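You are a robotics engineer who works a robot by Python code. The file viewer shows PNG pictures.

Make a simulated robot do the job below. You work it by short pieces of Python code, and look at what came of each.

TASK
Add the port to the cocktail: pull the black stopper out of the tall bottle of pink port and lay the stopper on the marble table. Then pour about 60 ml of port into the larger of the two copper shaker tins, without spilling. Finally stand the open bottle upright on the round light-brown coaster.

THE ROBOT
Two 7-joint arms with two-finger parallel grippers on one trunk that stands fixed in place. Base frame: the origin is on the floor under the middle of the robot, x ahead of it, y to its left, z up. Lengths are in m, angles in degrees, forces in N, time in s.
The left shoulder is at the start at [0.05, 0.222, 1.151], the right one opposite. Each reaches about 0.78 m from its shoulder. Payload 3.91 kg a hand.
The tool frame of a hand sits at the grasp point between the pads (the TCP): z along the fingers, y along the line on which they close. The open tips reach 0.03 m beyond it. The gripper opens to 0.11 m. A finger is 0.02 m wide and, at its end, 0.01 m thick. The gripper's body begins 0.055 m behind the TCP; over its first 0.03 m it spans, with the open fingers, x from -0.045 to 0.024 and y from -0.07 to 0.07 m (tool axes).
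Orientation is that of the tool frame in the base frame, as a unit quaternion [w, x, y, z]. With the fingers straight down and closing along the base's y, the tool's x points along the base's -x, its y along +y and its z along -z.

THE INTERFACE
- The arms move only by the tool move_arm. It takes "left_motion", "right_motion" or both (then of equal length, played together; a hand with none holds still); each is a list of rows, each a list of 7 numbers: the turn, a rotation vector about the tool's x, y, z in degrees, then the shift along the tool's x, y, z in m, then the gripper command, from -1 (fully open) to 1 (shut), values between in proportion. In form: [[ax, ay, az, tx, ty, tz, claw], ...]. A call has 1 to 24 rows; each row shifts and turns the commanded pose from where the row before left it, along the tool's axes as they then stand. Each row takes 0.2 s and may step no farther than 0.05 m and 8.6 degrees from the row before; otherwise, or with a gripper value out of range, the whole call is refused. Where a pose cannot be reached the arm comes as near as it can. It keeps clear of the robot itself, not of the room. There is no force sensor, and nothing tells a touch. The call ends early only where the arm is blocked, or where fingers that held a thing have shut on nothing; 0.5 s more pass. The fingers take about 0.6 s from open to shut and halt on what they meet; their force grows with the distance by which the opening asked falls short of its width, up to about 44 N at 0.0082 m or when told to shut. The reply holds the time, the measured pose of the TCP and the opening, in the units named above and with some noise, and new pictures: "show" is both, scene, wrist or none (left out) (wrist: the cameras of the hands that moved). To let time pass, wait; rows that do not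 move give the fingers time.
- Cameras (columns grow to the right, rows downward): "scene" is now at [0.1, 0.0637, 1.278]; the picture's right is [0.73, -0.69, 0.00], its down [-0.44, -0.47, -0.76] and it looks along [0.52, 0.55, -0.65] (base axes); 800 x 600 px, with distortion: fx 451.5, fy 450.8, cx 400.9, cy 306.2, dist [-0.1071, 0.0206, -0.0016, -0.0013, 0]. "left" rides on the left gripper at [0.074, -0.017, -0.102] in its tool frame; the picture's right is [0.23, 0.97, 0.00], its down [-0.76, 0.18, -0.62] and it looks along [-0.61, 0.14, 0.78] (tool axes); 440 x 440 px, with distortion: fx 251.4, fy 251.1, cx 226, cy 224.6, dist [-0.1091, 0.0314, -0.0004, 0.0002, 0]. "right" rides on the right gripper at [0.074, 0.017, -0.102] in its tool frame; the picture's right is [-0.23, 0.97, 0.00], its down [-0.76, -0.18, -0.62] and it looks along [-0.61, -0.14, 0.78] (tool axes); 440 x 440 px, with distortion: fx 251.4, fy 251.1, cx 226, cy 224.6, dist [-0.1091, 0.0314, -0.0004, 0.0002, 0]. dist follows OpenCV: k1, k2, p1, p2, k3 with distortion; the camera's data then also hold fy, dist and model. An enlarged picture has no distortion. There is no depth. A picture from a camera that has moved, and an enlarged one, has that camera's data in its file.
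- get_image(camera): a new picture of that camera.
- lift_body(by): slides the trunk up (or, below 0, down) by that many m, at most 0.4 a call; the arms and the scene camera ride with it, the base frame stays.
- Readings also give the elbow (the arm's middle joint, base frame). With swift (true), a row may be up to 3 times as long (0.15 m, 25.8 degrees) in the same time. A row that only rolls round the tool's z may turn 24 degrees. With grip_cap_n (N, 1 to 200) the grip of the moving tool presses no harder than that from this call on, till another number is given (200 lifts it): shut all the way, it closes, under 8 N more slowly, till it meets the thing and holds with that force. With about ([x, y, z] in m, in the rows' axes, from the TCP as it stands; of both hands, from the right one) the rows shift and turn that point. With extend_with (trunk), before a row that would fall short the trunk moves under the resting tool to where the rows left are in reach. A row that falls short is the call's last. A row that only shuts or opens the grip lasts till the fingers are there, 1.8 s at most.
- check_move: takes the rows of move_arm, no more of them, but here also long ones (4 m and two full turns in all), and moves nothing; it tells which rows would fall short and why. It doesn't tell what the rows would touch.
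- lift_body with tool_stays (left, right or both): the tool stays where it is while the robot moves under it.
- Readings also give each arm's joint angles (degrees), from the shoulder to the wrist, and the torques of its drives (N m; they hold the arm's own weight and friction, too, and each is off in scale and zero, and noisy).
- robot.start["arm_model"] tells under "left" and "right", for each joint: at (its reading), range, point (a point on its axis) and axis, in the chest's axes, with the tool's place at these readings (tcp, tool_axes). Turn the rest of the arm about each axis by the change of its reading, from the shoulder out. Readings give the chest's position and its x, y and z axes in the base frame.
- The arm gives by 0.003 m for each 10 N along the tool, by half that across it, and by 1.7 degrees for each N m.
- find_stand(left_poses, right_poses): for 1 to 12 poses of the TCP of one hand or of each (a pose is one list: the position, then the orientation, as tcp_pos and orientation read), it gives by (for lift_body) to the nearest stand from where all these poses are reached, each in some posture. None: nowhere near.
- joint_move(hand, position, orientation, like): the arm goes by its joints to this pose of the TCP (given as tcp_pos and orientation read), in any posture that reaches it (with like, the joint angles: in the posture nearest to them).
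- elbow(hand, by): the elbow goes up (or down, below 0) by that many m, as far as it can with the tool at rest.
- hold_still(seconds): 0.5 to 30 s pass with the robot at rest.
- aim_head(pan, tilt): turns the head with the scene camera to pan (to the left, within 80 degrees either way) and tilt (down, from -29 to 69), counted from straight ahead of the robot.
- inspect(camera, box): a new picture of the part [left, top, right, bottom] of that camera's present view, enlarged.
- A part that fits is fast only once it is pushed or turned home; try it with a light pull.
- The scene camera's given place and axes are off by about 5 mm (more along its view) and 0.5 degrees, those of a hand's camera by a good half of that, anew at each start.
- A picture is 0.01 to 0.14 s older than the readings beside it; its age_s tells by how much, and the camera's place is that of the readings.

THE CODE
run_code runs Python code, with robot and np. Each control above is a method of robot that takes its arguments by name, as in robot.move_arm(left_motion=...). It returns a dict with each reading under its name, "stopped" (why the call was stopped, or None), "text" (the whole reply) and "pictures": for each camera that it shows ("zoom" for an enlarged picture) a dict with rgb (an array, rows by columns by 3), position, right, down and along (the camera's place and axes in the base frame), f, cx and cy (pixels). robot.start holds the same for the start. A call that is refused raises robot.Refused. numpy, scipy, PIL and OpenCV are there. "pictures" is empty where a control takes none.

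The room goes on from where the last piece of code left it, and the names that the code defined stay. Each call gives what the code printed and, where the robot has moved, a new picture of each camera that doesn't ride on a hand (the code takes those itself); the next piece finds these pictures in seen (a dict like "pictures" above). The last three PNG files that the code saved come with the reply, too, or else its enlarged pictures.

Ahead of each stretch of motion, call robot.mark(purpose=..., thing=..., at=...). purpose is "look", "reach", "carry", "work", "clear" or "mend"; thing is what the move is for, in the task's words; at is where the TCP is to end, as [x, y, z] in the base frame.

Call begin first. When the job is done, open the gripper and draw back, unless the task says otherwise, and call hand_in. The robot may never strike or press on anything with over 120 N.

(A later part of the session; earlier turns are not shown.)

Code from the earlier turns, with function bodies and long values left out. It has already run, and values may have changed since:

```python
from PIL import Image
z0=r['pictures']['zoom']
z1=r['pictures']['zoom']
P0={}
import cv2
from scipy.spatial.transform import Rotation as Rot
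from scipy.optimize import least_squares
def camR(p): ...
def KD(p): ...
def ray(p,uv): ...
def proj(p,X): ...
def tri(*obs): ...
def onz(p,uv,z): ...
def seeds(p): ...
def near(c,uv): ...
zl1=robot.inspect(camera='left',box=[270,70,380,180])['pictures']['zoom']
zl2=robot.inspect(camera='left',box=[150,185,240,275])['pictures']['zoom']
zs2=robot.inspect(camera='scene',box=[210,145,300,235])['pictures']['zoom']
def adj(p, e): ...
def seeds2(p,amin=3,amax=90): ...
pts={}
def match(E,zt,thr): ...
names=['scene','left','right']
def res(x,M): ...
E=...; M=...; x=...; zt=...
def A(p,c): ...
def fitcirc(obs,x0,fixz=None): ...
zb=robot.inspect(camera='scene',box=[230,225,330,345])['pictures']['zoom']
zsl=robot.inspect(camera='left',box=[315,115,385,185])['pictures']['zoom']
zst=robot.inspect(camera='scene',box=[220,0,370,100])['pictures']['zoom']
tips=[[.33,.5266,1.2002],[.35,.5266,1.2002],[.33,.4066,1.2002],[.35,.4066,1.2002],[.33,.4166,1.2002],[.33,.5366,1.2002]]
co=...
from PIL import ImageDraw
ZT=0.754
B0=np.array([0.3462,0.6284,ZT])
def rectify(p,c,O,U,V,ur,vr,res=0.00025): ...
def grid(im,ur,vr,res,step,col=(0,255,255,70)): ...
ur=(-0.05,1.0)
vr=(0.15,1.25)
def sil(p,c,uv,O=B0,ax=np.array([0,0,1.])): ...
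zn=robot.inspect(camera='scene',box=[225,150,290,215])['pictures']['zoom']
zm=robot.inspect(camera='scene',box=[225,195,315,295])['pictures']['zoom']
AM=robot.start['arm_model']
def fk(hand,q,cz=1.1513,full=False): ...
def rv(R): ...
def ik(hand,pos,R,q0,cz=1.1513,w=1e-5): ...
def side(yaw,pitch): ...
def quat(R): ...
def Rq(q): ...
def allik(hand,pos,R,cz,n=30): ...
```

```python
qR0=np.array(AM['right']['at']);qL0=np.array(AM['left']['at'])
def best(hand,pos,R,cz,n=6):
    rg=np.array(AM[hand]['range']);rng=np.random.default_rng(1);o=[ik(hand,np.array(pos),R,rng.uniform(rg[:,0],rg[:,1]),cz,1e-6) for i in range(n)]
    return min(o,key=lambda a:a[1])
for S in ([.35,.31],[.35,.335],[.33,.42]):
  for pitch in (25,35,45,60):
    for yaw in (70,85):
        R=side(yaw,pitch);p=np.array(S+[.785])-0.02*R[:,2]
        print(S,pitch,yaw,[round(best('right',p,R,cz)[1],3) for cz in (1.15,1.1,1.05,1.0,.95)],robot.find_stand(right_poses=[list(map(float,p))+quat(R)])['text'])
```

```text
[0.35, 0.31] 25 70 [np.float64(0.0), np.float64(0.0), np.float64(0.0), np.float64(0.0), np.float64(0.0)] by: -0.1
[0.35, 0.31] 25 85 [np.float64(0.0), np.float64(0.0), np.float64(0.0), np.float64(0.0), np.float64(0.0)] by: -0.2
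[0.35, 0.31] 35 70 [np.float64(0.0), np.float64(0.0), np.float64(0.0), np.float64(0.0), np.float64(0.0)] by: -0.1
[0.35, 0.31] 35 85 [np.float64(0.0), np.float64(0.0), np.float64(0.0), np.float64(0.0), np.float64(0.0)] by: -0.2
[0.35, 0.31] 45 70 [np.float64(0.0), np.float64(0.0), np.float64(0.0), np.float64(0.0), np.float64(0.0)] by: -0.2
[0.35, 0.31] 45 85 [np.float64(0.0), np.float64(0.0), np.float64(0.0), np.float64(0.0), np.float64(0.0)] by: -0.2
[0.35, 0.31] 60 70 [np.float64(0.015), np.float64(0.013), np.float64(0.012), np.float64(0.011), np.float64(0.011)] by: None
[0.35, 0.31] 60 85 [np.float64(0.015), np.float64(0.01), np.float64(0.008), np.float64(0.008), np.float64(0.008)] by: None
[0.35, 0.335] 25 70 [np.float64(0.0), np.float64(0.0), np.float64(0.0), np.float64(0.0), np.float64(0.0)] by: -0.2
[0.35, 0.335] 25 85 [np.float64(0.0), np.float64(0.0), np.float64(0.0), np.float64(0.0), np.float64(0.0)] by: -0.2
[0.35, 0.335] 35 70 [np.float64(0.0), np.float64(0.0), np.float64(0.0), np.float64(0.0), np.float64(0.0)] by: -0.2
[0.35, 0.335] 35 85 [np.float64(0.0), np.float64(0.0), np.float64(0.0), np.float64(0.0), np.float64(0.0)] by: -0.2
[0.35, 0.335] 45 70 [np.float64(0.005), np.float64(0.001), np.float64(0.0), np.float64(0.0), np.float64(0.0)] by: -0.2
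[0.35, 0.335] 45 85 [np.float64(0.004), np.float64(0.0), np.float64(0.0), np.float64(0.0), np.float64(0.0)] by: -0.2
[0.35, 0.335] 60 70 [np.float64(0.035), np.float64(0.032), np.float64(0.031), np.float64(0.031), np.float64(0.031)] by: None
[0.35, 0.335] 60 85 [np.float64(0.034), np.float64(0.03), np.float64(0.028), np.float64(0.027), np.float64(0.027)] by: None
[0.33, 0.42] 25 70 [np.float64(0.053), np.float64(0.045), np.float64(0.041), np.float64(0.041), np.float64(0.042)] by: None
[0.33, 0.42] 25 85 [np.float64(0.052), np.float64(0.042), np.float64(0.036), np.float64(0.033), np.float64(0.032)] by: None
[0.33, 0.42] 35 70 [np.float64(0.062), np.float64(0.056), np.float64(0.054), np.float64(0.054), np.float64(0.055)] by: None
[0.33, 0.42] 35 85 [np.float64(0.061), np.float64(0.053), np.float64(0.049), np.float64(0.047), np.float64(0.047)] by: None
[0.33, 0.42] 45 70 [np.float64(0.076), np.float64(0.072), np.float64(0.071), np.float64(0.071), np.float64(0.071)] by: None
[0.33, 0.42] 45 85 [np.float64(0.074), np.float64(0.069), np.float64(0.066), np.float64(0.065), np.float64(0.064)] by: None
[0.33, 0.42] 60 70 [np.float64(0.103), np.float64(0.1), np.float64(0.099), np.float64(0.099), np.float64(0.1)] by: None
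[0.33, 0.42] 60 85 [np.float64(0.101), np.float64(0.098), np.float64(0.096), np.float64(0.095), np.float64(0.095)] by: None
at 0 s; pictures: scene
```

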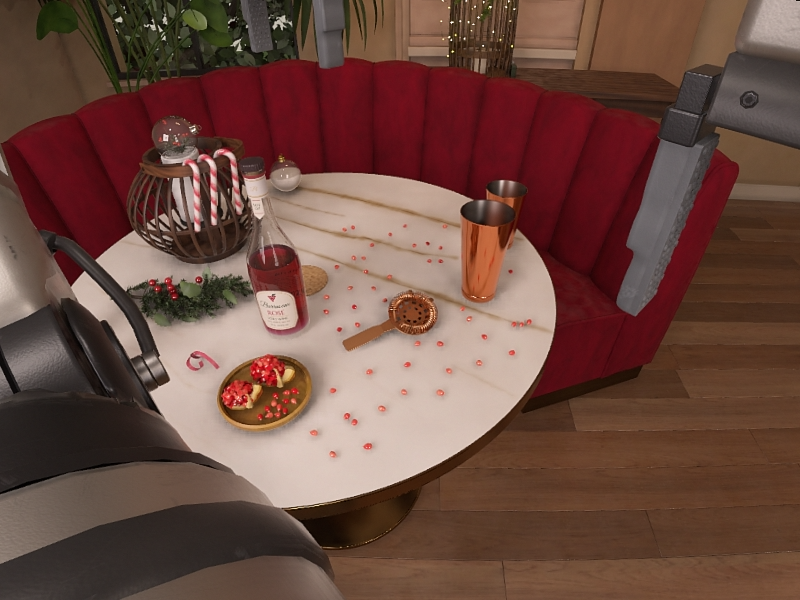

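```python
from scipy.spatial.transform import Slerp
CMD={'left':(np.array([0.34,0.4712,1.2305]),Rq([0,0.0005,1,0])),'right':(np.array([0.2755,0.0433,1.1905]),Rq([0,0,1,0]))}
def claw(w): return float(np.clip(1-2*w/0.11,-1,1))
def torows(hand,poses):
    p,R=CMD[hand];rows=[]
    for p2,R2,g in poses:
        rows.append([float(v) for v in np.r_[np.degrees(rv(R.T@R2)),R.T@(p2-p),g]]);p,R=p2,R2
    return rows
def ease(n,a=0.3,b=0.3):
    t=(np.arange(n)+.5)/n;v=np.ones(n)
    if a: v=np.minimum(v,np.sin(np.clip(t/a,0,1)*np.pi/2))
    if b: v=np.minimum(v,np.sin(np.clip((1-t)/b,0,1)*np.pi/2))
    return np.minimum(np.cumsum(v)/v.sum(),1)
def bez(P,s):
    P=[np.array(p,float) for p in P]
    while len(P)>1: P=[a*(1-s)+b*s for a,b in zip(P,P[1:])]
    return P[0]
def slerp(R1,R2,s): return R1@Rot.from_rotvec(rv(R1.T@R2)*s).as_matrix()
def stats(rows):
    a=np.array(rows);print(len(a),'rows; max deg',np.linalg.norm(a[:,:3],axis=1).max().round(2),'max step',np.linalg.norm(a[:,3:6],axis=1).max().round(4))
LOG=[]
def go(poses,hand='left',**kw):
    rows=torows(hand,poses);stats(rows)
    r=robot.move_arm(**{hand+'_motion':rows},**kw)
    CMD[hand]=(np.array(poses[-1][0]),poses[-1][1]);LOG.append(r)
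    print('stopped',r['stopped'],'t',r['t'],'pos',r[hand+'_tcp_pos'],'err mm',((np.array(r[hand+'_tcp_pos'])-CMD[hand][0])*1000).round(1),'rot err',np.degrees(rv(CMD[hand][1].T@Rq(r[hand+'_orientation']))).round(2),'open',r[hand+'_opening'])
    print('q',r[hand+'_joint angles'],'tau',r[hand+'_joint torques'],'elbow',r[hand+'_elbow'],'chest',r['chest position'])
    if r['stopped']: print(r['text'])
    return r
def sim(poses,q,cz=1.1513,hand='left',every=3):
    for i,(p,R,g) in enumerate(poses):
        q,e=ik(hand,p,R,np.array(q),cz)
        if i%every==every-1 or i==len(poses)-1 or e>1e-3: print(i,p.round(3),q.round(0),round(e,4),fk(hand,q,cz,True)[2][3].round(3))
    return q
p0,R0=CMD['left'];Rs=side(110,90);ppre=np.array([.3462,.6284,1.105])
T1=[(bez([p0,[.344,.58,1.225],ppre+[0,0,.07],ppre],s),slerp(R0,Rs,s),claw(.11-.05*s)) for s in ease(11,.25,.3)]
stats(torows('left',T1));q=sim(T1,qL0)
print(robot.check_move(left_motion=torows('left',T1))['text'])
pS=np.array([.355,.412,.81]);Rp=side(60,90)
T2=[(bez([ppre,ppre+[0,-.05,.05],pS+[0,0,.3],pS],s),slerp(Rs,Rp,s),1) for s in ease(14)]
q=sim(T2,q)
Rg=side(55,15);pg=B0+[0,0,.107]
T3=[(bez([pS,pS+[0,0,.1],pg-.2*Rg[:,2],pg-.09*Rg[:,2]],s),slerp(Rp,Rg,s),1) for s in ease(14)]
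q=sim(T3,q,every=1)
```

```text
11 rows; max deg 7.91 max step 0.0304
2 [0.342 0.537 1.22 ] [  -4.  120.   17.   71.  116. -110.  -25.] 0.0 [0.08  0.476 1.305]
5 [0.345 0.6   1.183] [ -11.  117.   17.   60.  111. -107.  -61.] 0.0 [0.095 0.486 1.283]
8 [0.346 0.627 1.126] [ -14.  111.   17.   60.  107. -101.  -86.] 0.0 [0.095 0.499 1.253]
10 [0.346 0.628 1.105] [ -14.  108.   16.   62.  105. -100.  -92.] 0.0 [0.091 0.503 1.241]
every row is in reach
2 [0.347 0.602 1.12 ] [  -9.  108.   16.   68.  104. -103.  -93.] 0.0 [0.083 0.504 1.243]
5 [0.349 0.528 1.108] [  -2.  103.   16.   87.  103. -104.  -90.] 0.0 [0.071 0.511 1.222]
8 [0.353 0.453 1.024] [ -5.  96.  12. 106.  98. -95. -87.] 0.0 [0.073 0.518 1.186]
11 [0.355 0.414 0.866] [-43. 107.  15. 109.  93. -59. -90.] 0.0 [0.125 0.506 1.204]
13 [0.355 0.412 0.81 ] [-58. 113.  18. 105.  92. -46. -91.] 0.0 [0.162 0.495 1.198]
0 [0.355 0.412 0.815] [-57. 112.  17. 106.  90. -47. -89.] 0.0 [0.159 0.496 1.2  ]
1 [0.354 0.413 0.828] [-52. 111.  15. 110.  83. -50. -84.] 0.0 [0.149 0.499 1.205]
2 [0.349 0.415 0.846] [-44. 108.  11. 116.  74. -54. -77.] 0.0 [0.131 0.504 1.206]
3 [0.34  0.421 0.864] [-34. 105.   4. 122.  64. -60. -72.] 0.0 [0.11  0.51  1.204]
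4 [0.328 0.429 0.878] [-23. 107.  -9. 128.  55. -61. -64.] 0.0 [0.102 0.507 1.222]
5 [0.316 0.439 0.888] [-17. 111. -18. 133.  45. -62. -56.] 0.0 [0.098 0.503 1.24 ]
6 [0.303 0.452 0.895] [-15. 113. -26. 137.  35. -65. -48.] 0.0 [0.094 0.5   1.25 ]
7 [0.292 0.467 0.899] [-14. 113. -32. 139.  23. -69. -42.] 0.0 [0.092 0.5   1.252]
8 [0.283 0.484 0.9  ] [-15. 113. -37. 139.  13. -74. -36.] 0.0 [0.092 0.501 1.247]
9 [0.279 0.503 0.898] [-17. 110. -40. 137.   3. -79. -33.] 0.0 [0.092 0.506 1.235]
10 [0.281 0.523 0.894] [-20. 107. -41. 133.  -5. -83. -32.] 0.0 [0.089 0.511 1.216]
11 [0.287 0.54  0.889] [-21. 103. -41. 128. -11. -85. -33.] 0.0 [0.083 0.515 1.196]
12 [0.293 0.553 0.886] [-22. 100. -40. 124. -15. -86. -34.] 0.0 [0.078 0.518 1.18 ]
13 [0.296 0.557 0.884] [-22.  98. -39. 122. -16. -86. -35.] 0.0 [0.076 0.519 1.173]
at 0 s; pictures: scene
```

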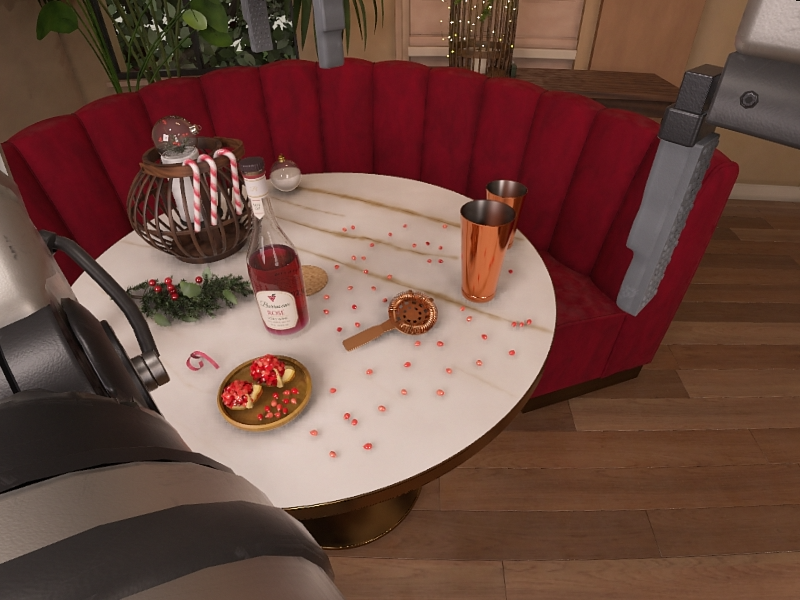

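```python
robot.mark(purpose='reach',thing='black stopper',at=[0.346,0.628,1.075])
r=go(T1)
a1=robot.inspect(camera='scene',box=[205,110,305,200])['pictures']['zoom']
b1=robot.get_image(camera='left')['pictures']['left']
c=proj(A(b1,'left'),[.3462,.6284,1.053])[0];print(c)
b1z=robot.inspect(camera='left',box=[int(c[0]-75),int(c[1]-65),int(c[0]+75),int(c[1]+85)])['pictures']['zoom']
def sv(p,n,k=1): 
    I=Image.fromarray(p['rgb']);I.resize((I.width*k,I.height*k),Image.LANCZOS).save(n)
sv(a1,'a1.png');sv(b1,'b1.png',2);sv(b1z,'b1z.png',2)
```

```text
11 rows; max deg 7.91 max step 0.0304
stopped None t 2.9 pos [0.3487, 0.628, 1.105] err mm [ 2.5 -0.4  0. ] rot err [0.07 0.09 0.05] open 0.0587
q [-13.3, 109.9, 12.7, 61.4, 107.7, -98.1, -93.0] tau [6.69, 13.79, 4.36, -1.2, 0.03, -0.13, 0.2] elbow [0.0934, 0.5031, 1.2482] chest [-0.0007, 0.0001, 1.1516]
[222.6164 167.5746]
at 3 s; pictures: scene, a1.png, b1.png, b1z.png
```

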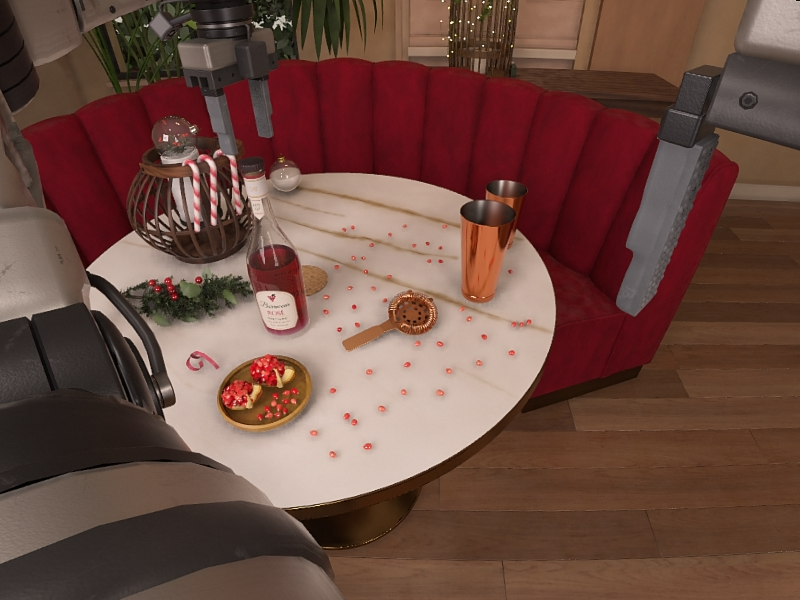

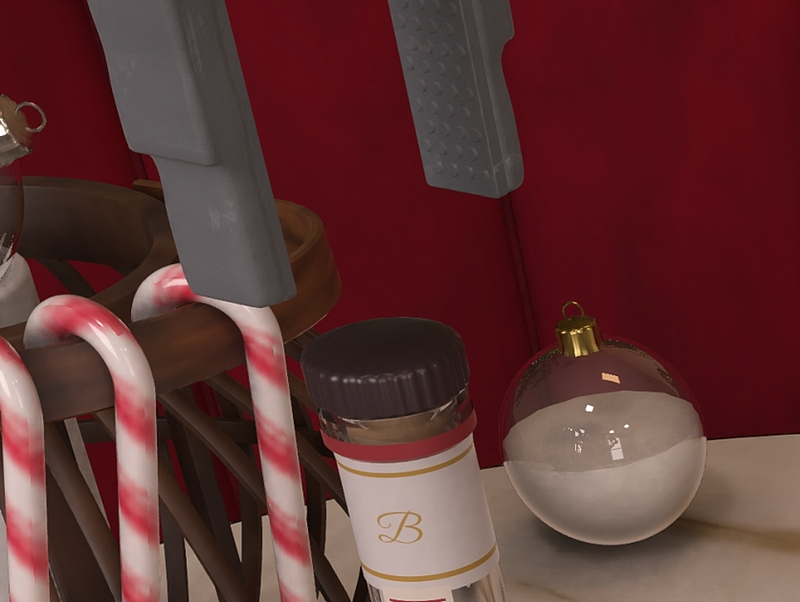

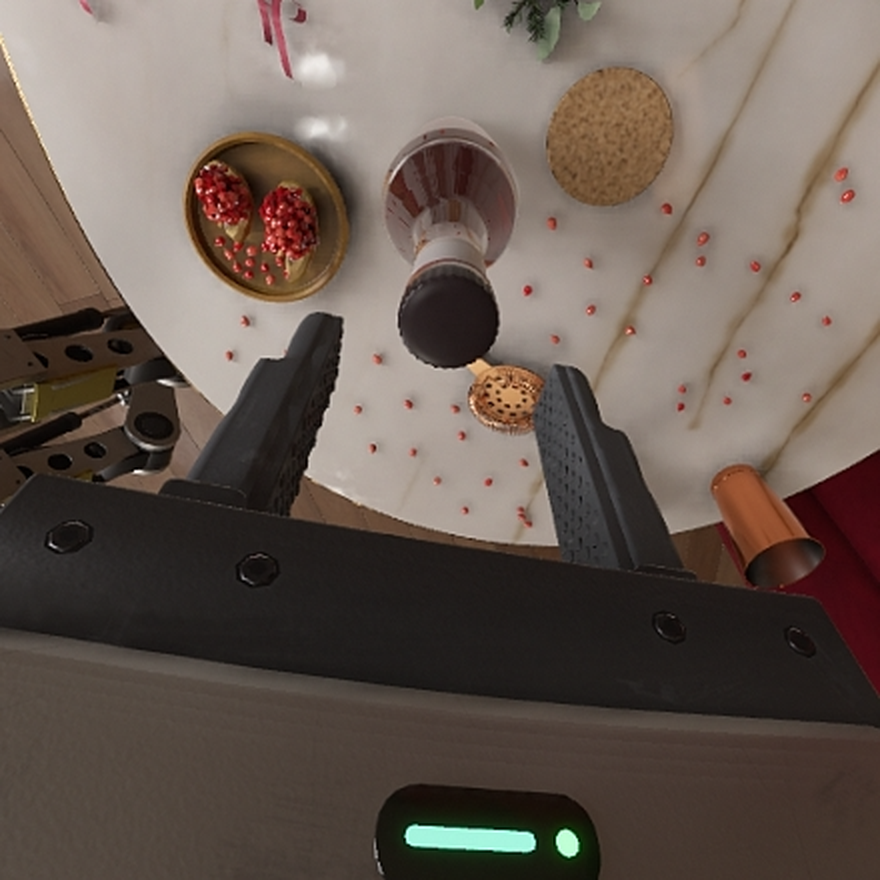

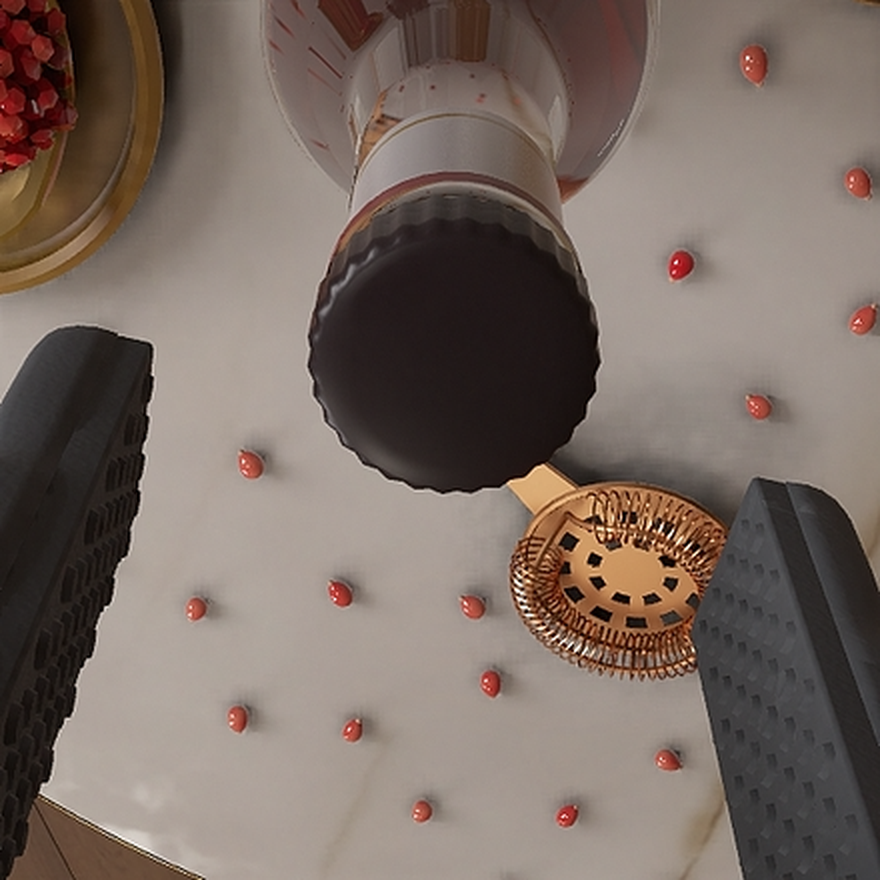

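```python
print(b1['position'],b1z['position'])
pm,Rm=np.array(r['left_tcp_pos']),Rq(r['left_orientation']);print(Rm.T@(b1['position']-pm), Rq(robot.start['left_orientation']).T@(P0['left']['position']-robot.start['left_tcp_pos']))
zl_b=[robot.inspect(camera='left',box=b)['pictures']['zoom'] for b in ([260,20,440,200],[100,130,280,280],[310,120,430,240])]
L=[]
for p in zl_b:
    for uv in seeds2(p,10,500):
        if 14<uv[0]<426 and 14<uv[1]<426: L.append((p,uv,onz(p,uv,0.758)))
pts['left2']=L
def Wp(k,c,E,z): return np.array([onz(adj(p,E[c]),uv,z) for p,uv,_ in pts[k]])
D=np.linalg.norm(Wp('left2','left',E,zt)[:,None]-Wp('scene','scene',E,zt)[None],axis=2)
W2=Wp('left2','left',E,zt)
M2=[(i,D[i].argmin()) for i in range(len(D)) if D[i].min()<.007 and np.linalg.norm(W2[i][:2]-[0.245,0.515])>0.085 and np.linalg.norm(W2[i][:2]-[0.525,0.49])>0.06]
print(len(M2),np.mean([D[i,j] for i,j in M2]))
hw=.0587/2
tipobs=[(a1,'scene',(427,185),pm+Rm@[.01,hw,.03]),(a1,'scene',(499,199),pm+Rm@[-.01,hw,.03]),(a1,'scene',(297,295),pm+Rm@[-.01,-hw,.03]),
 (b1z,'left',(153/2,343/2),pm+Rm@[.01,-hw,.03]),(b1z,'left',(752/2,477/2),pm+Rm@[.01,hw,.03]),(b1z,'left',(693/2,627/2),pm+Rm@[-.01,hw,.03])]
for p,c,uv,X in tipobs:
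    o,v=ray(A(p,c),uv);d=o+v*((X-o)@v)-X;print(c,uv,proj(A(p,c),X),(d*1000).round(1))
def res2(x):
    E={c:x[6*i:6*i+6] for i,c in enumerate(names)}
    rr=list(res(x,M))
    for i,j in M2:
        rr+=list((onz(adj(pts['left2'][i][0],E['left']+x[19:25]),pts['left2'][i][1],x[18])-onz(adj(pts['scene'][j][0],E['scene']),pts['scene'][j][1],x[18]))[:2]/0.0007)
    rr+=list(x[19:22]/.0015)+list(x[22:25]/.0008)
    for p,c,uv,X in tipobs+[(zst,'scene',(207,321),np.array(tips[0])),(zst,'scene',(295,307),np.array(tips[1]))]:
        o,v=ray(adj(p,E[c]),uv);rr+=list((o+v*((X-o)@v)-X)/.0015)
    return np.array(rr)
sol=least_squares(res2,np.r_[x[:19],np.zeros(6)],loss='soft_l1',f_scale=2,x_scale=0.003);x2=sol.x
E={c:x2[6*i:6*i+6] for i,c in enumerate(names)};zt=x2[18]
print(zt,np.sqrt(np.diag(np.linalg.inv(sol.jac.T@sol.jac)))[18],[np.r_[np.degrees(E[c][:3]),E[c][3:]*1000].round(2) for c in names],x2[19:],(sol.fun[-24:]*1.5).reshape(-1,3).round(1))
capobs=[(A(b1z,'left'),[np.array(u)/2 for u in [(308,360),(318,410),(355,463),(445,493),(510,483),(570,435),(599,360)]]),(A(zn,'scene'),[(232,115),(265,85),(310,70),(370,65),(420,72),(450,90)]),(A(zsl,'left'),[(215,337),(170,328),(265,318),(300,282),(316,235)])]
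print('cap top',fitcirc(capobs,[.346,.628,1.053,.017]))
print(tri((A(zs2,'scene'),(378,114)),(A(zl1,'left'),(315,345)),(A(b1z,'left'),(453/2,372/2))))
# cap's lower edge on the near side
for uv in [(350,208),(290,206),(420,190)]:
    o,v=ray(A(zn,'scene'),uv);C=fitcirc(capobs,[.346,.628,1.053,.017])[0]
    t=np.roots([v[:2]@v[:2],2*v[:2]@(o[:2]-C[:2]),(o[:2]-C[:2])@(o[:2]-C[:2])-.017**2]).min();print(o+v*t)
```

```text
[0.3074 0.6921 1.2071] [0.3074 0.6921 1.2071]
[ 0.0745 -0.0171 -0.102 ] [ 0.0737 -0.0173 -0.1034]
47 0.0035192322755703714
scene (427, 185) [[424.9623 189.6027]] [ 0.7 -0.   0.8]
scene (499, 199) [[498.1433 203.8014]] [0.5 0.1 0.9]
scene (297, 295) [[304.6189 298.4858]] [-1.1  0.7  0.8]
left (76.5, 171.5) [[ 92.9787 177.5474]] [-3.2 -0.6  0.1]
left (376.0, 238.5) [[381.5079 240.2839]] [-1.  -0.4 -0.4]
left (346.5, 313.5) [[349.0189 318.4103]] [-0.9  0.4 -0.7]
0.753987483774698 0.0016130387235243134 [array([ 0.2 , -0.53,  0.3 , -2.38, -4.91, -4.11]), array([ 0.06,  0.15, -0.25,  1.59,  0.08,  5.42]), array([-0.12, -0.25,  0.15, -0.66, -0.07,  1.68])] [ 0.0003  0.0003 -0.0003  0.0001  0.0003 -0.    ] [[ 0.5 -0.3 -0.2]
 [ 0.2 -0.2 -0.1]
 [-1.2  0.4 -0.2]
 [-1.1 -0.5  0.2]
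 [ 0.4 -0.3  0.3]
 [ 0.5  0.8 -0.1]
 [ 0.4 -0.2  0.2]
 [-0.1  0.1  0.1]]
cap top (array([0.3474, 0.6313, 1.0511, 0.0165]), np.float64(0.0007225682482251902))
(array([0.3475, 0.6308, 1.0512]), [0.00027127169523467025, 0.0005085189007196057, 0.0002587207563983316])
[0.3388 0.6166 1.0424]
[0.3325 0.623  1.0426]
[0.3493 0.6144 1.0427]
at 3 s; pictures: 056_zoom.png, 057_zoom.png, 058_zoom.png
```

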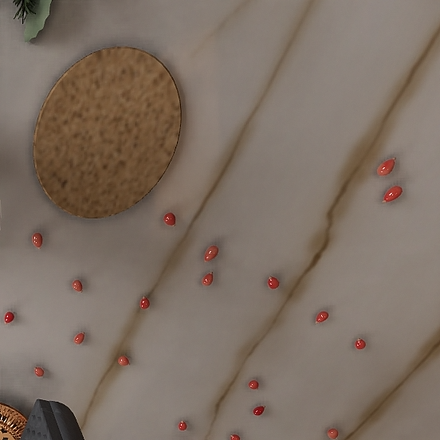

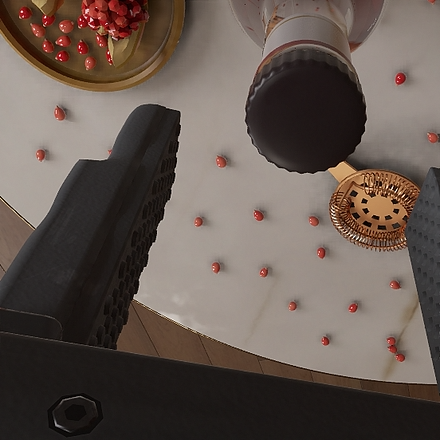

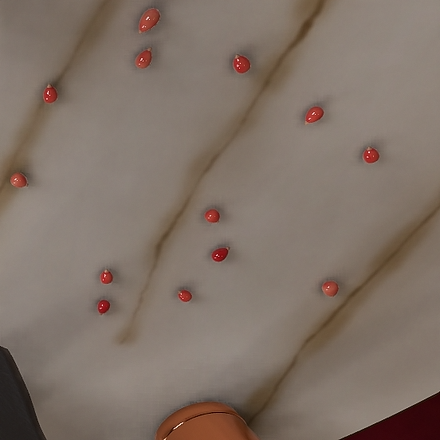

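```python
ZT=0.7505;B0=np.array([.3474,.6310,ZT])
CMD['left']=(np.array([.3487,.628,1.105]),Rs)
p0=CMD['left'][0];pgS=np.array([.3474,.6308,1.0737])
robot.mark(purpose='reach',thing='black stopper',at=list(map(float,pgS)))
T=[(bez([p0,pgS+[0,0,.015],pgS],s),Rs,claw(.06-.01*s)) for s in ease(4,.3,.5)]+[(pgS,Rs,claw(.046)),(pgS,Rs,1)]
r=go(T,grip_cap_n=30)
a2=robot.inspect(camera='scene',box=[205,130,305,220])['pictures']['zoom']
a2b=robot.inspect(camera='scene',box=[230,225,330,345])['pictures']['zoom']
b2=robot.inspect(camera='left',box=[140,110,310,280])['pictures']['zoom']
sv(a2,'a.png');sv(a2b,'b.png');sv(b2,'c.png',2)
```

```text
6 rows; max deg 0.0 max step 0.0109
stopped None t 5.1 pos [0.3457, 0.6336, 1.0744] err mm [-1.7  2.8  0.7] rot err [-0.09  0.07  0.05] open 0.0317
q [-12.6, 106.3, 11.1, 63.7, 105.2, -95.3, -92.3] tau [6.39, 13.78, 4.35, -1.04, 0.08, -0.29, 0.16] elbow [0.0878, 0.5084, 1.231] chest [-0.0006, 0.0001, 1.1516]
at 5 s; pictures: scene, a.png, b.png, c.png
```

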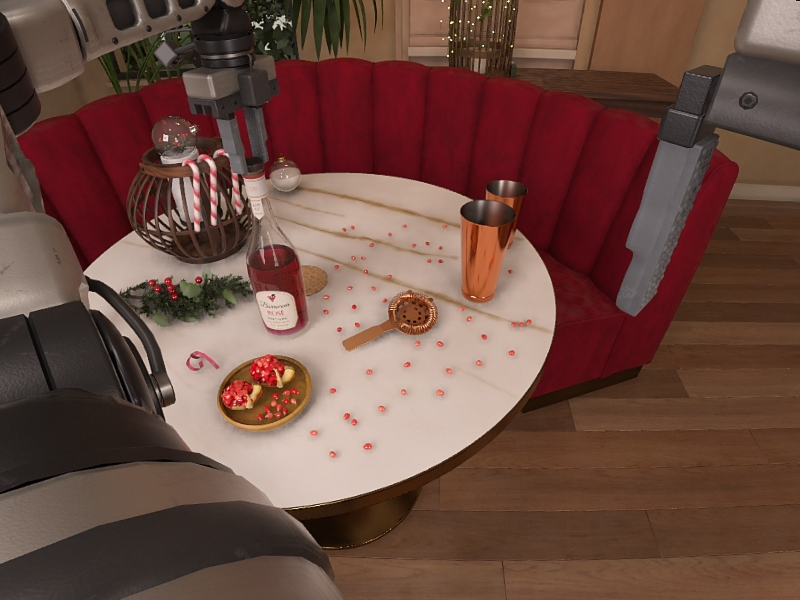

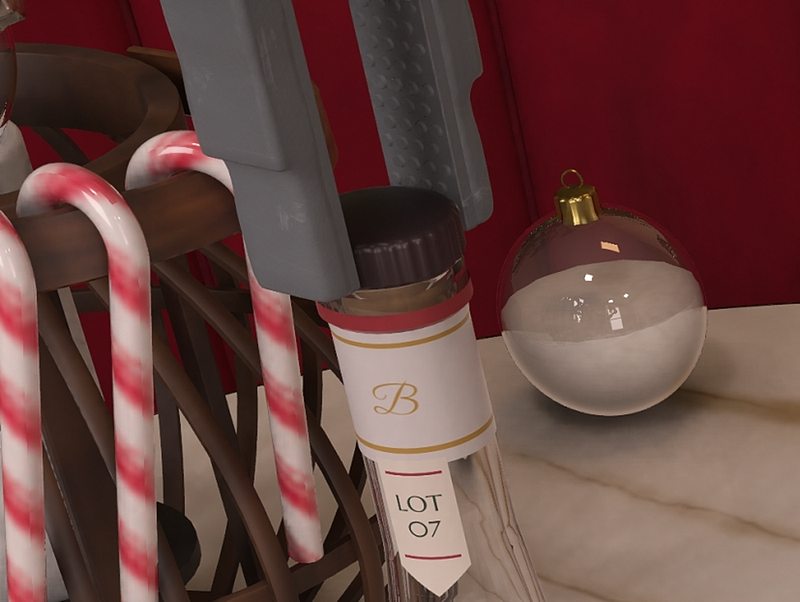

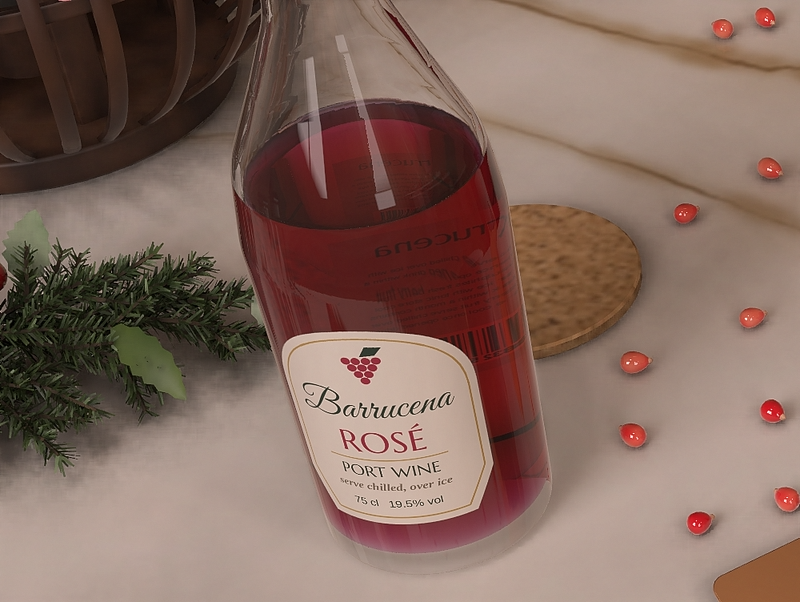

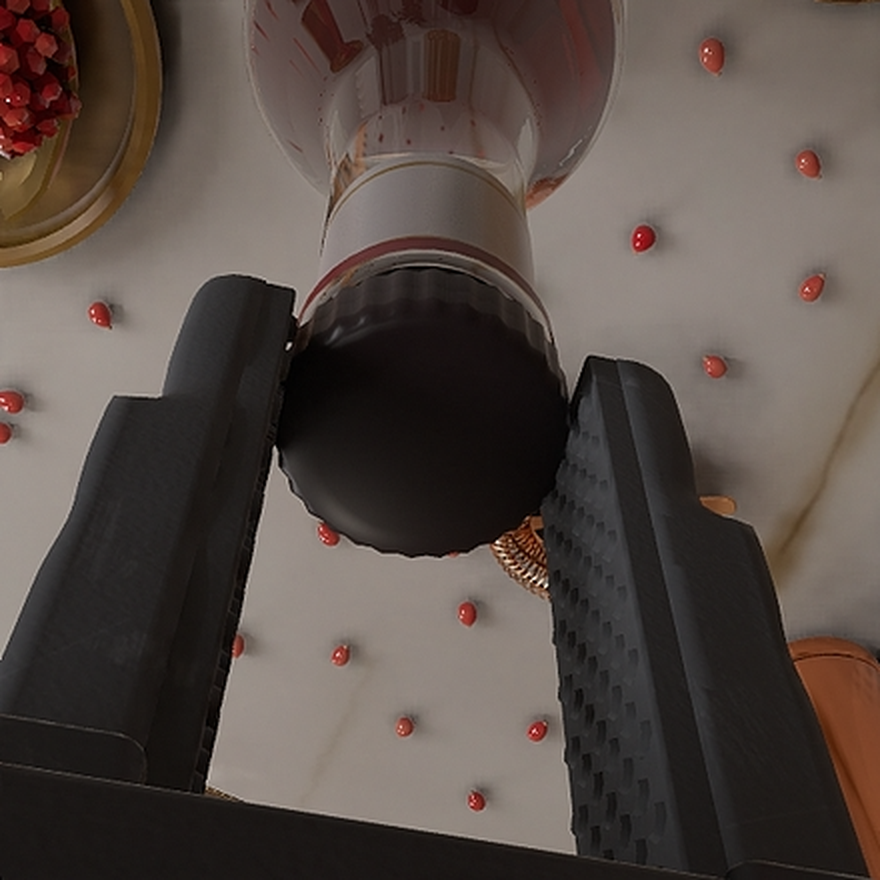

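```python
print(b2['position'])
p0=np.array(r['left_tcp_pos']);CMD['left']=(p0,Rs);pGrip=p0.copy()
robot.mark(purpose='work',thing='black stopper',at=[0.346,0.633,1.125])
T=[(p0+[0,0,.011*s],Rs,1) for s in ease(4,.4,.2)]
r=go(T)
a3=robot.inspect(camera='scene',box=[205,130,305,220])['pictures']['zoom']
a3b=robot.inspect(camera='scene',box=[230,225,330,345])['pictures']['zoom']
b3=robot.inspect(camera='left',box=[140,110,310,280])['pictures']['zoom']
sv(a3,'a.png');sv(a3b,'b.png');sv(b3,'c.png',2)
```

```text
[0.3057 0.6964 1.1749]
4 rows; max deg 0.0 max step 0.0033
stopped None t 6.4 pos [0.3446, 0.6313, 1.0832] err mm [-1.1 -2.3 -2.2] rot err [0.07 0.09 0.05] open 0.0317
q [-11.7, 107.0, 11.3, 63.5, 105.4, -96.7, -92.3] tau [6.42, 13.58, 4.58, -1.2, 0.06, -0.07, 0.15] elbow [0.0902, 0.5072, 1.2342] chest [-0.0008, 0.0, 1.1516]
at 6 s; pictures: scene, a.png, b.png, c.png
```

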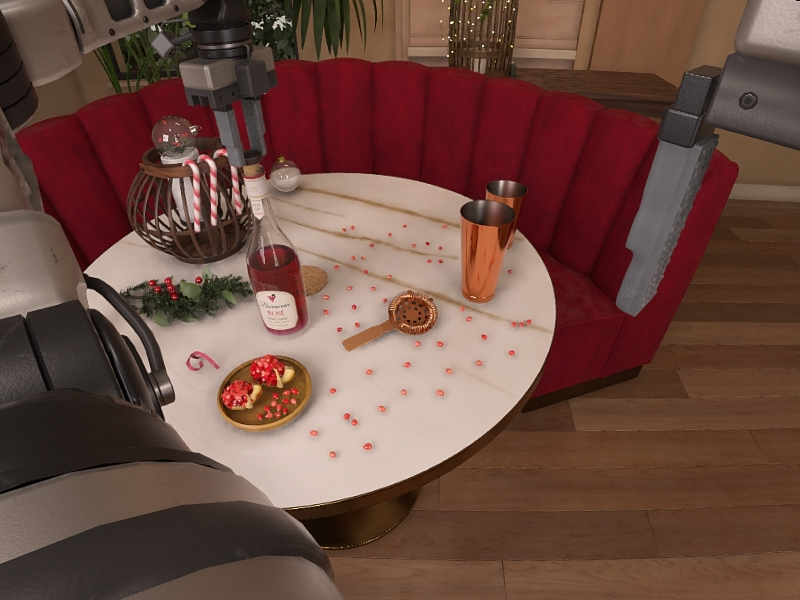

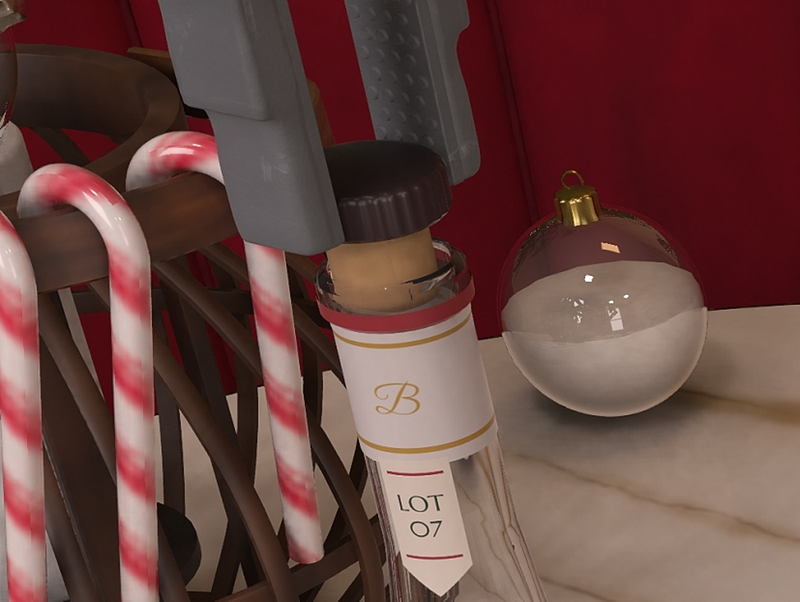

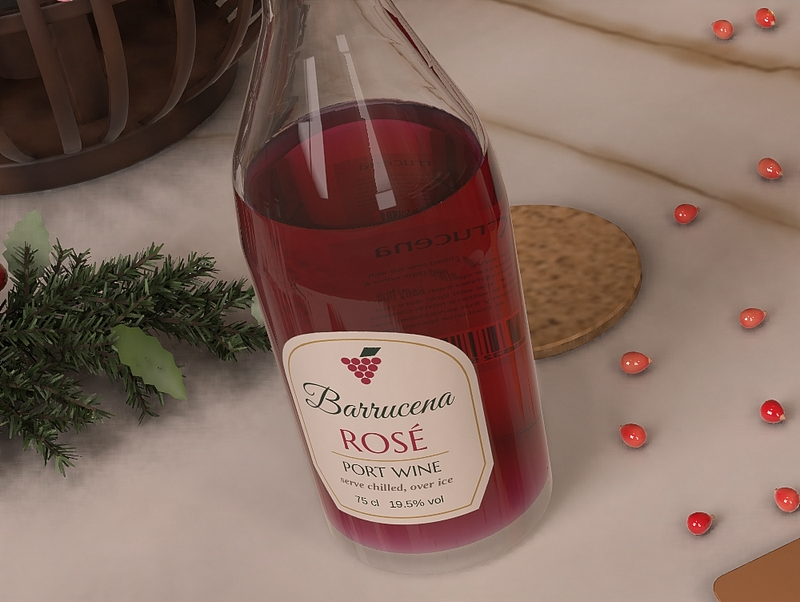

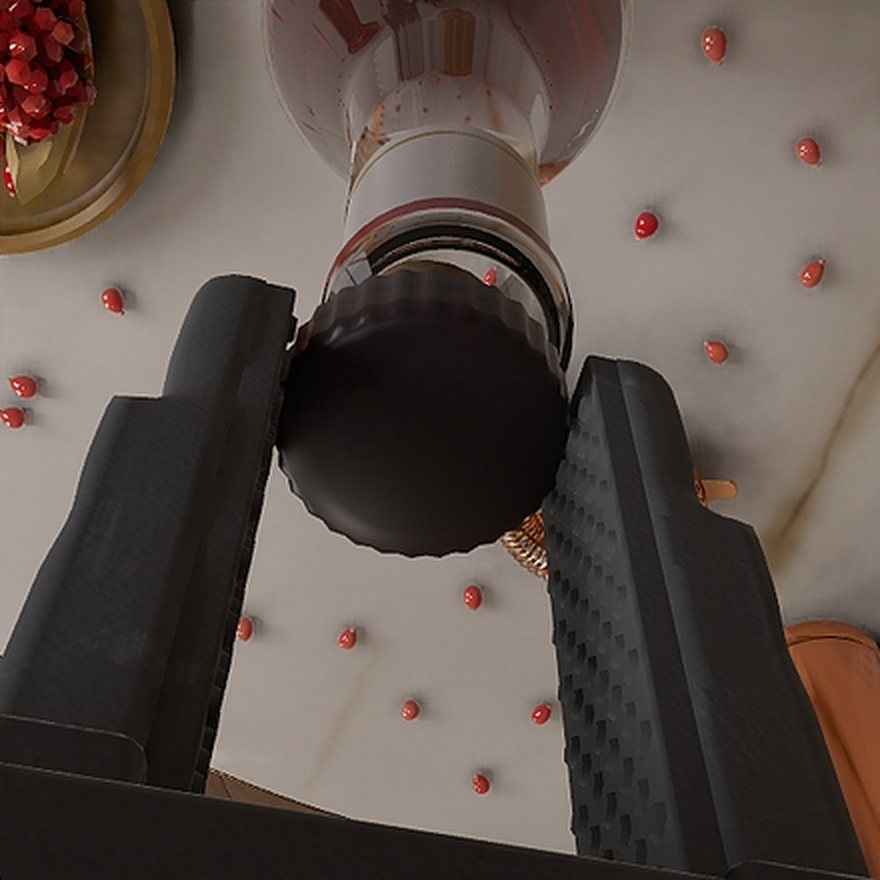

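```python
p0=np.array([.3450,.6318,1.0836]);CMD['left']=(p0,Rs)
pu=p0+[.0008,0,.038]
robot.mark(purpose='work',thing='black stopper',at=list(map(float,pu)))
T=[(p0+(pu-p0)*s,Rs,1) for s in ease(4,.4,.2)]
r=go(T)
a4=robot.inspect(camera='scene',box=[200,110,300,200])['pictures']['zoom']
b4=robot.inspect(camera='left',box=[160,70,310,220])['pictures']['zoom']
sv(a4,'a.png');sv(b4,'c.png',2)
```

```text
4 rows; max deg 0.0 max step 0.0115
stopped None t 7.6 pos [0.3467, 0.6327, 1.1218] err mm [0.9 0.9 0.2] rot err [0.07 0.09 0.05] open 0.0317
q [-14.5, 111.6, 14.3, 58.3, 108.7, -99.8, -94.7] tau [7.66, 13.24, 3.97, -1.13, -0.05, -0.14, 0.14] elbow [0.0976, 0.496, 1.2565] chest [-0.0007, 0.0001, 1.1516]
at 8 s; pictures: scene, a.png, c.png
```

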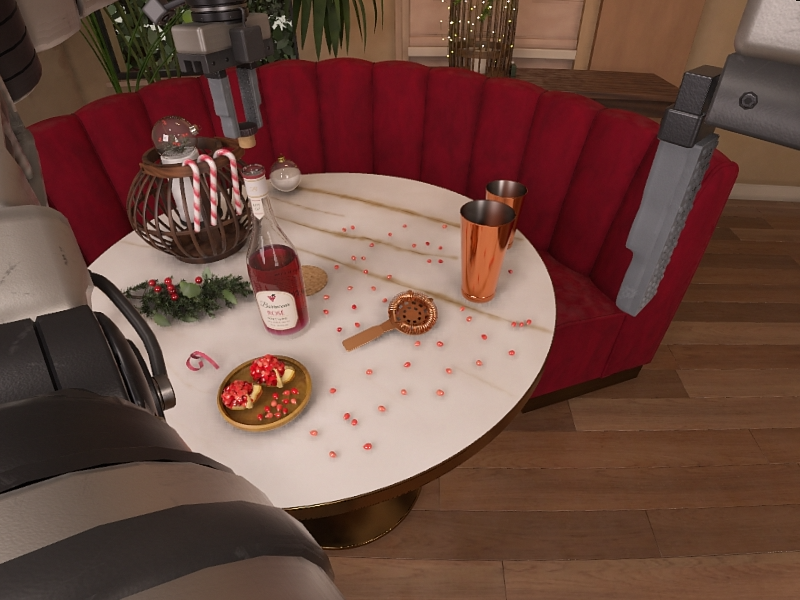

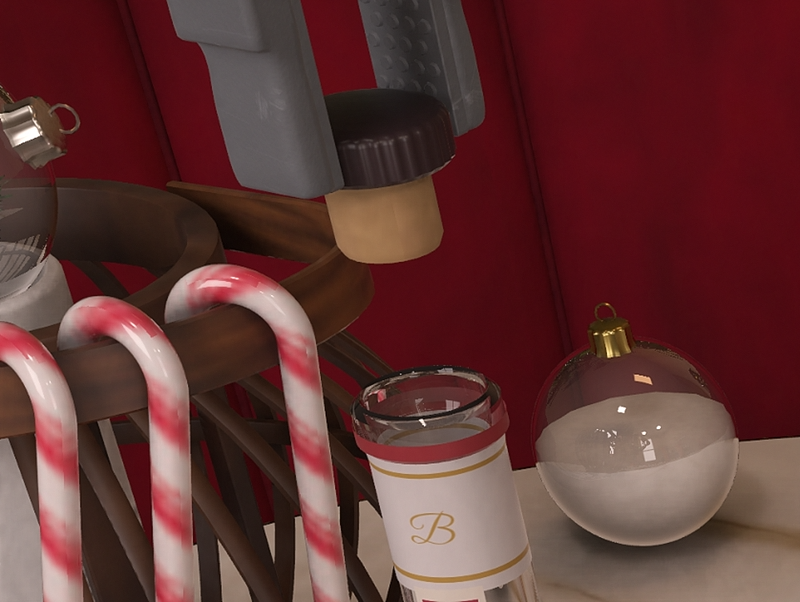

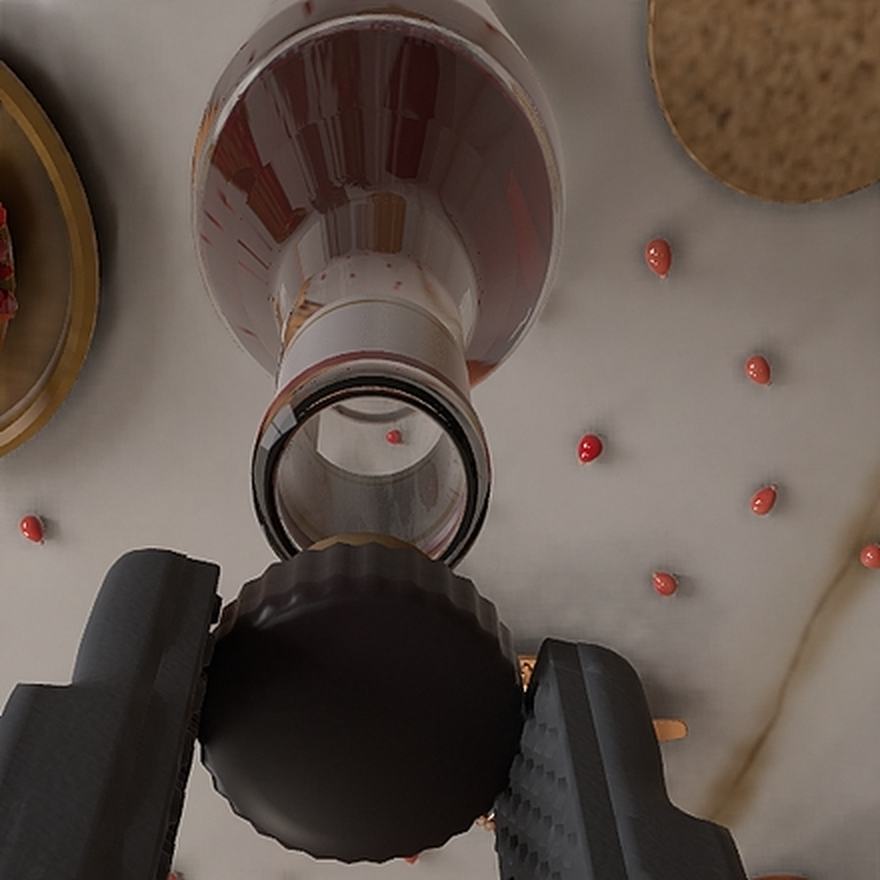

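```python
def oncyl(p,c,uv,C,rad):
    o,v=ray(A(p,c),uv);C=np.array(C)
    t=np.roots([v[:2]@v[:2],2*v[:2]@(o[:2]-C[:2]),(o[:2]-C[:2])@(o[:2]-C[:2])-rad**2]).real.min();return o+v*t
Cs=np.array([.3468,.6305,0])
print([sil(a4,'scene',uv,Cs) for uv in [(328,205),(434,180),(337,243),(443,232)]])
print('cork bottom',oncyl(a4,'scene',(390,263),Cs,.0105),'cap bottom',oncyl(a4,'scene',(380,187),Cs,.0167))
print('mouth inner',fitcirc([(A(b4,'left'),[np.array(u)/2 for u in [(276,485),(300,425),(365,396),(430,415),(467,490),(440,550)]]),(A(a4,'scene'),[(364,404),(420,376),(489,390),(430,413)])],[.3474,.631,1.042,.012]))
print('mouth outer',fitcirc([(A(b4,'left'),[np.array(u)/2 for u in [(268,480),(298,415),(365,386),(435,408),(478,490),(448,558)]]),(A(a4,'scene'),[(356,404),(420,369),(495,388),(430,420)])],[.3474,.631,1.042,.012]))
print('tin base',fitcirc([(A(z1,'scene'),[(251,503),(270,526),(315,537),(355,529),(377,505)]),(A(zl2,'left'),[(162,70),(185,45),(215,38),(250,50),(272,85)])],[.659,.458,.755,.03]))
tinrim=fitcirc([(A(z1,'scene'),[(247,197),(454,215),(335,155),(370,256),(290,241),(420,245),(280,165),(410,170)]),(A(zl2,'left'),[(79,280),(281,297),(170,214),(190,360),(110,230),(250,244),(120,340),(250,342)])],[.66,.46,.93,.045]);print(tinrim)
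print('bottle base',fitcirc([(A(zb,'scene'),[(333,535),(360,561),(420,574),(480,564),(530,535),(552,492)]),(A(zl1,'left'),[(37,145),(45,105),(75,72),(120,58)]),(A(b1,'left'),[(225,58),(210,62),(241,64)])],[.346,.628,.755,.038]))
co=[(A(z0,'scene'),[(445,363),(480,365),(505,378),(515,398),(505,420),(480,435),(455,442)]),(A(zl_b[0],'left'),[(34,150),(45,197),(92,218),(140,200),(181,120),(168,68),(122,48),(65,75)])]
print('coaster',fitcirc(co,[.436,.717,.756,.05]))
W=Wp('scene','scene',E,zt);print(W[(abs(W[:,0]-.38)<.1)&(abs(W[:,1]-.42)<.07)])
```

```text
[(np.float64(1082.8), np.float64(9.6)), (np.float64(1085.2), np.float64(-12.0)), (np.float64(1075.1), np.float64(9.7)), (np.float64(1074.6), np.float64(-11.6))]
cork bottom [0.3423 0.621  1.0733] cap bottom [0.3412 0.6148 1.0904]
mouth inner (array([0.3471, 0.6319, 1.0405, 0.0123]), np.float64(0.0020479352169517923))
mouth outer (array([0.3472, 0.6314, 1.0407, 0.0143]), np.float64(0.0009728815474764341))
tin base (array([0.6628, 0.4597, 0.75  , 0.0324]), np.float64(0.0011723599405515026))
(array([0.6619, 0.4597, 0.9207, 0.0459]), np.float64(0.0013494895647335955))
bottle base (array([0.3471, 0.6316, 0.7519, 0.0394]), np.float64(0.0019804891761994736))
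coaster (array([0.4387, 0.7199, 0.7558, 0.0495]), np.float64(0.001682537776487865))
[[0.4784 0.4387 0.754 ]
 [0.4334 0.416  0.754 ]
 [0.4709 0.3617 0.754 ]
 [0.3796 0.4459 0.754 ]
 [0.3157 0.4548 0.754 ]
 [0.3911 0.3797 0.754 ]
 [0.3472 0.3793 0.754 ]
 [0.302  0.4035 0.754 ]
 [0.3033 0.3879 0.754 ]]
at 8 s; pictures: none, as the robot has not moved
```

```python
ZT=0.750;B0=np.array([.3473,.6313,ZT])
p0=np.array([.3463,.6323,1.1217]);CMD['left']=(p0,Rs)
pS=np.array([.352,.415,.7988]);Rp=side(55,90)
robot.mark(purpose='carry',thing='black stopper',at=list(map(float,pS)))
pa=pS+[0,0,.003]
T=[(bez([p0,p0+[0,-.13,.01],pa+[0,0,.16],pa],s),slerp(Rs,Rp,min(1,s/.95)),1) for s in ease(15,.2,.45)]+[(pS,Rp,1)]
ck=robot.check_move(left_motion=torows('left',T));print(ck['text'])
if 'every row' in ck['text']:
    r=go(T)
    c=proj(A(P0['scene'],'scene'),pS-[0,0,.03])[0]
    a5=robot.inspect(camera='scene',box=[int(c[0]-50),int(c[1]-50),int(c[0]+50),int(c[1]+50)])['pictures']['zoom']
    b5=robot.inspect(camera='left',box=[130,80,320,270])['pictures']['zoom']
    sv(a5,'a.png');sv(b5,'c.png',2)
```

```text
every row is in reach
16 rows; max deg 5.04 max step 0.0401
stopped None t 11.1 pos [0.3516, 0.4152, 0.8] err mm [-0.4  0.2  1.2] rot err [ 0.05 -0.1   0.13] open 0.0317
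q [6.1, 69.1, -21.4, 103.8, 66.2, -81.5, -104.5] tau [6.64, 9.34, 4.72, 2.52, -0.03, -0.03, 0.21] elbow [0.0812, 0.4977, 1.0416] chest [-0.0007, 0.0001, 1.1513]
at 11 s; pictures: scene, a.png, c.png
```

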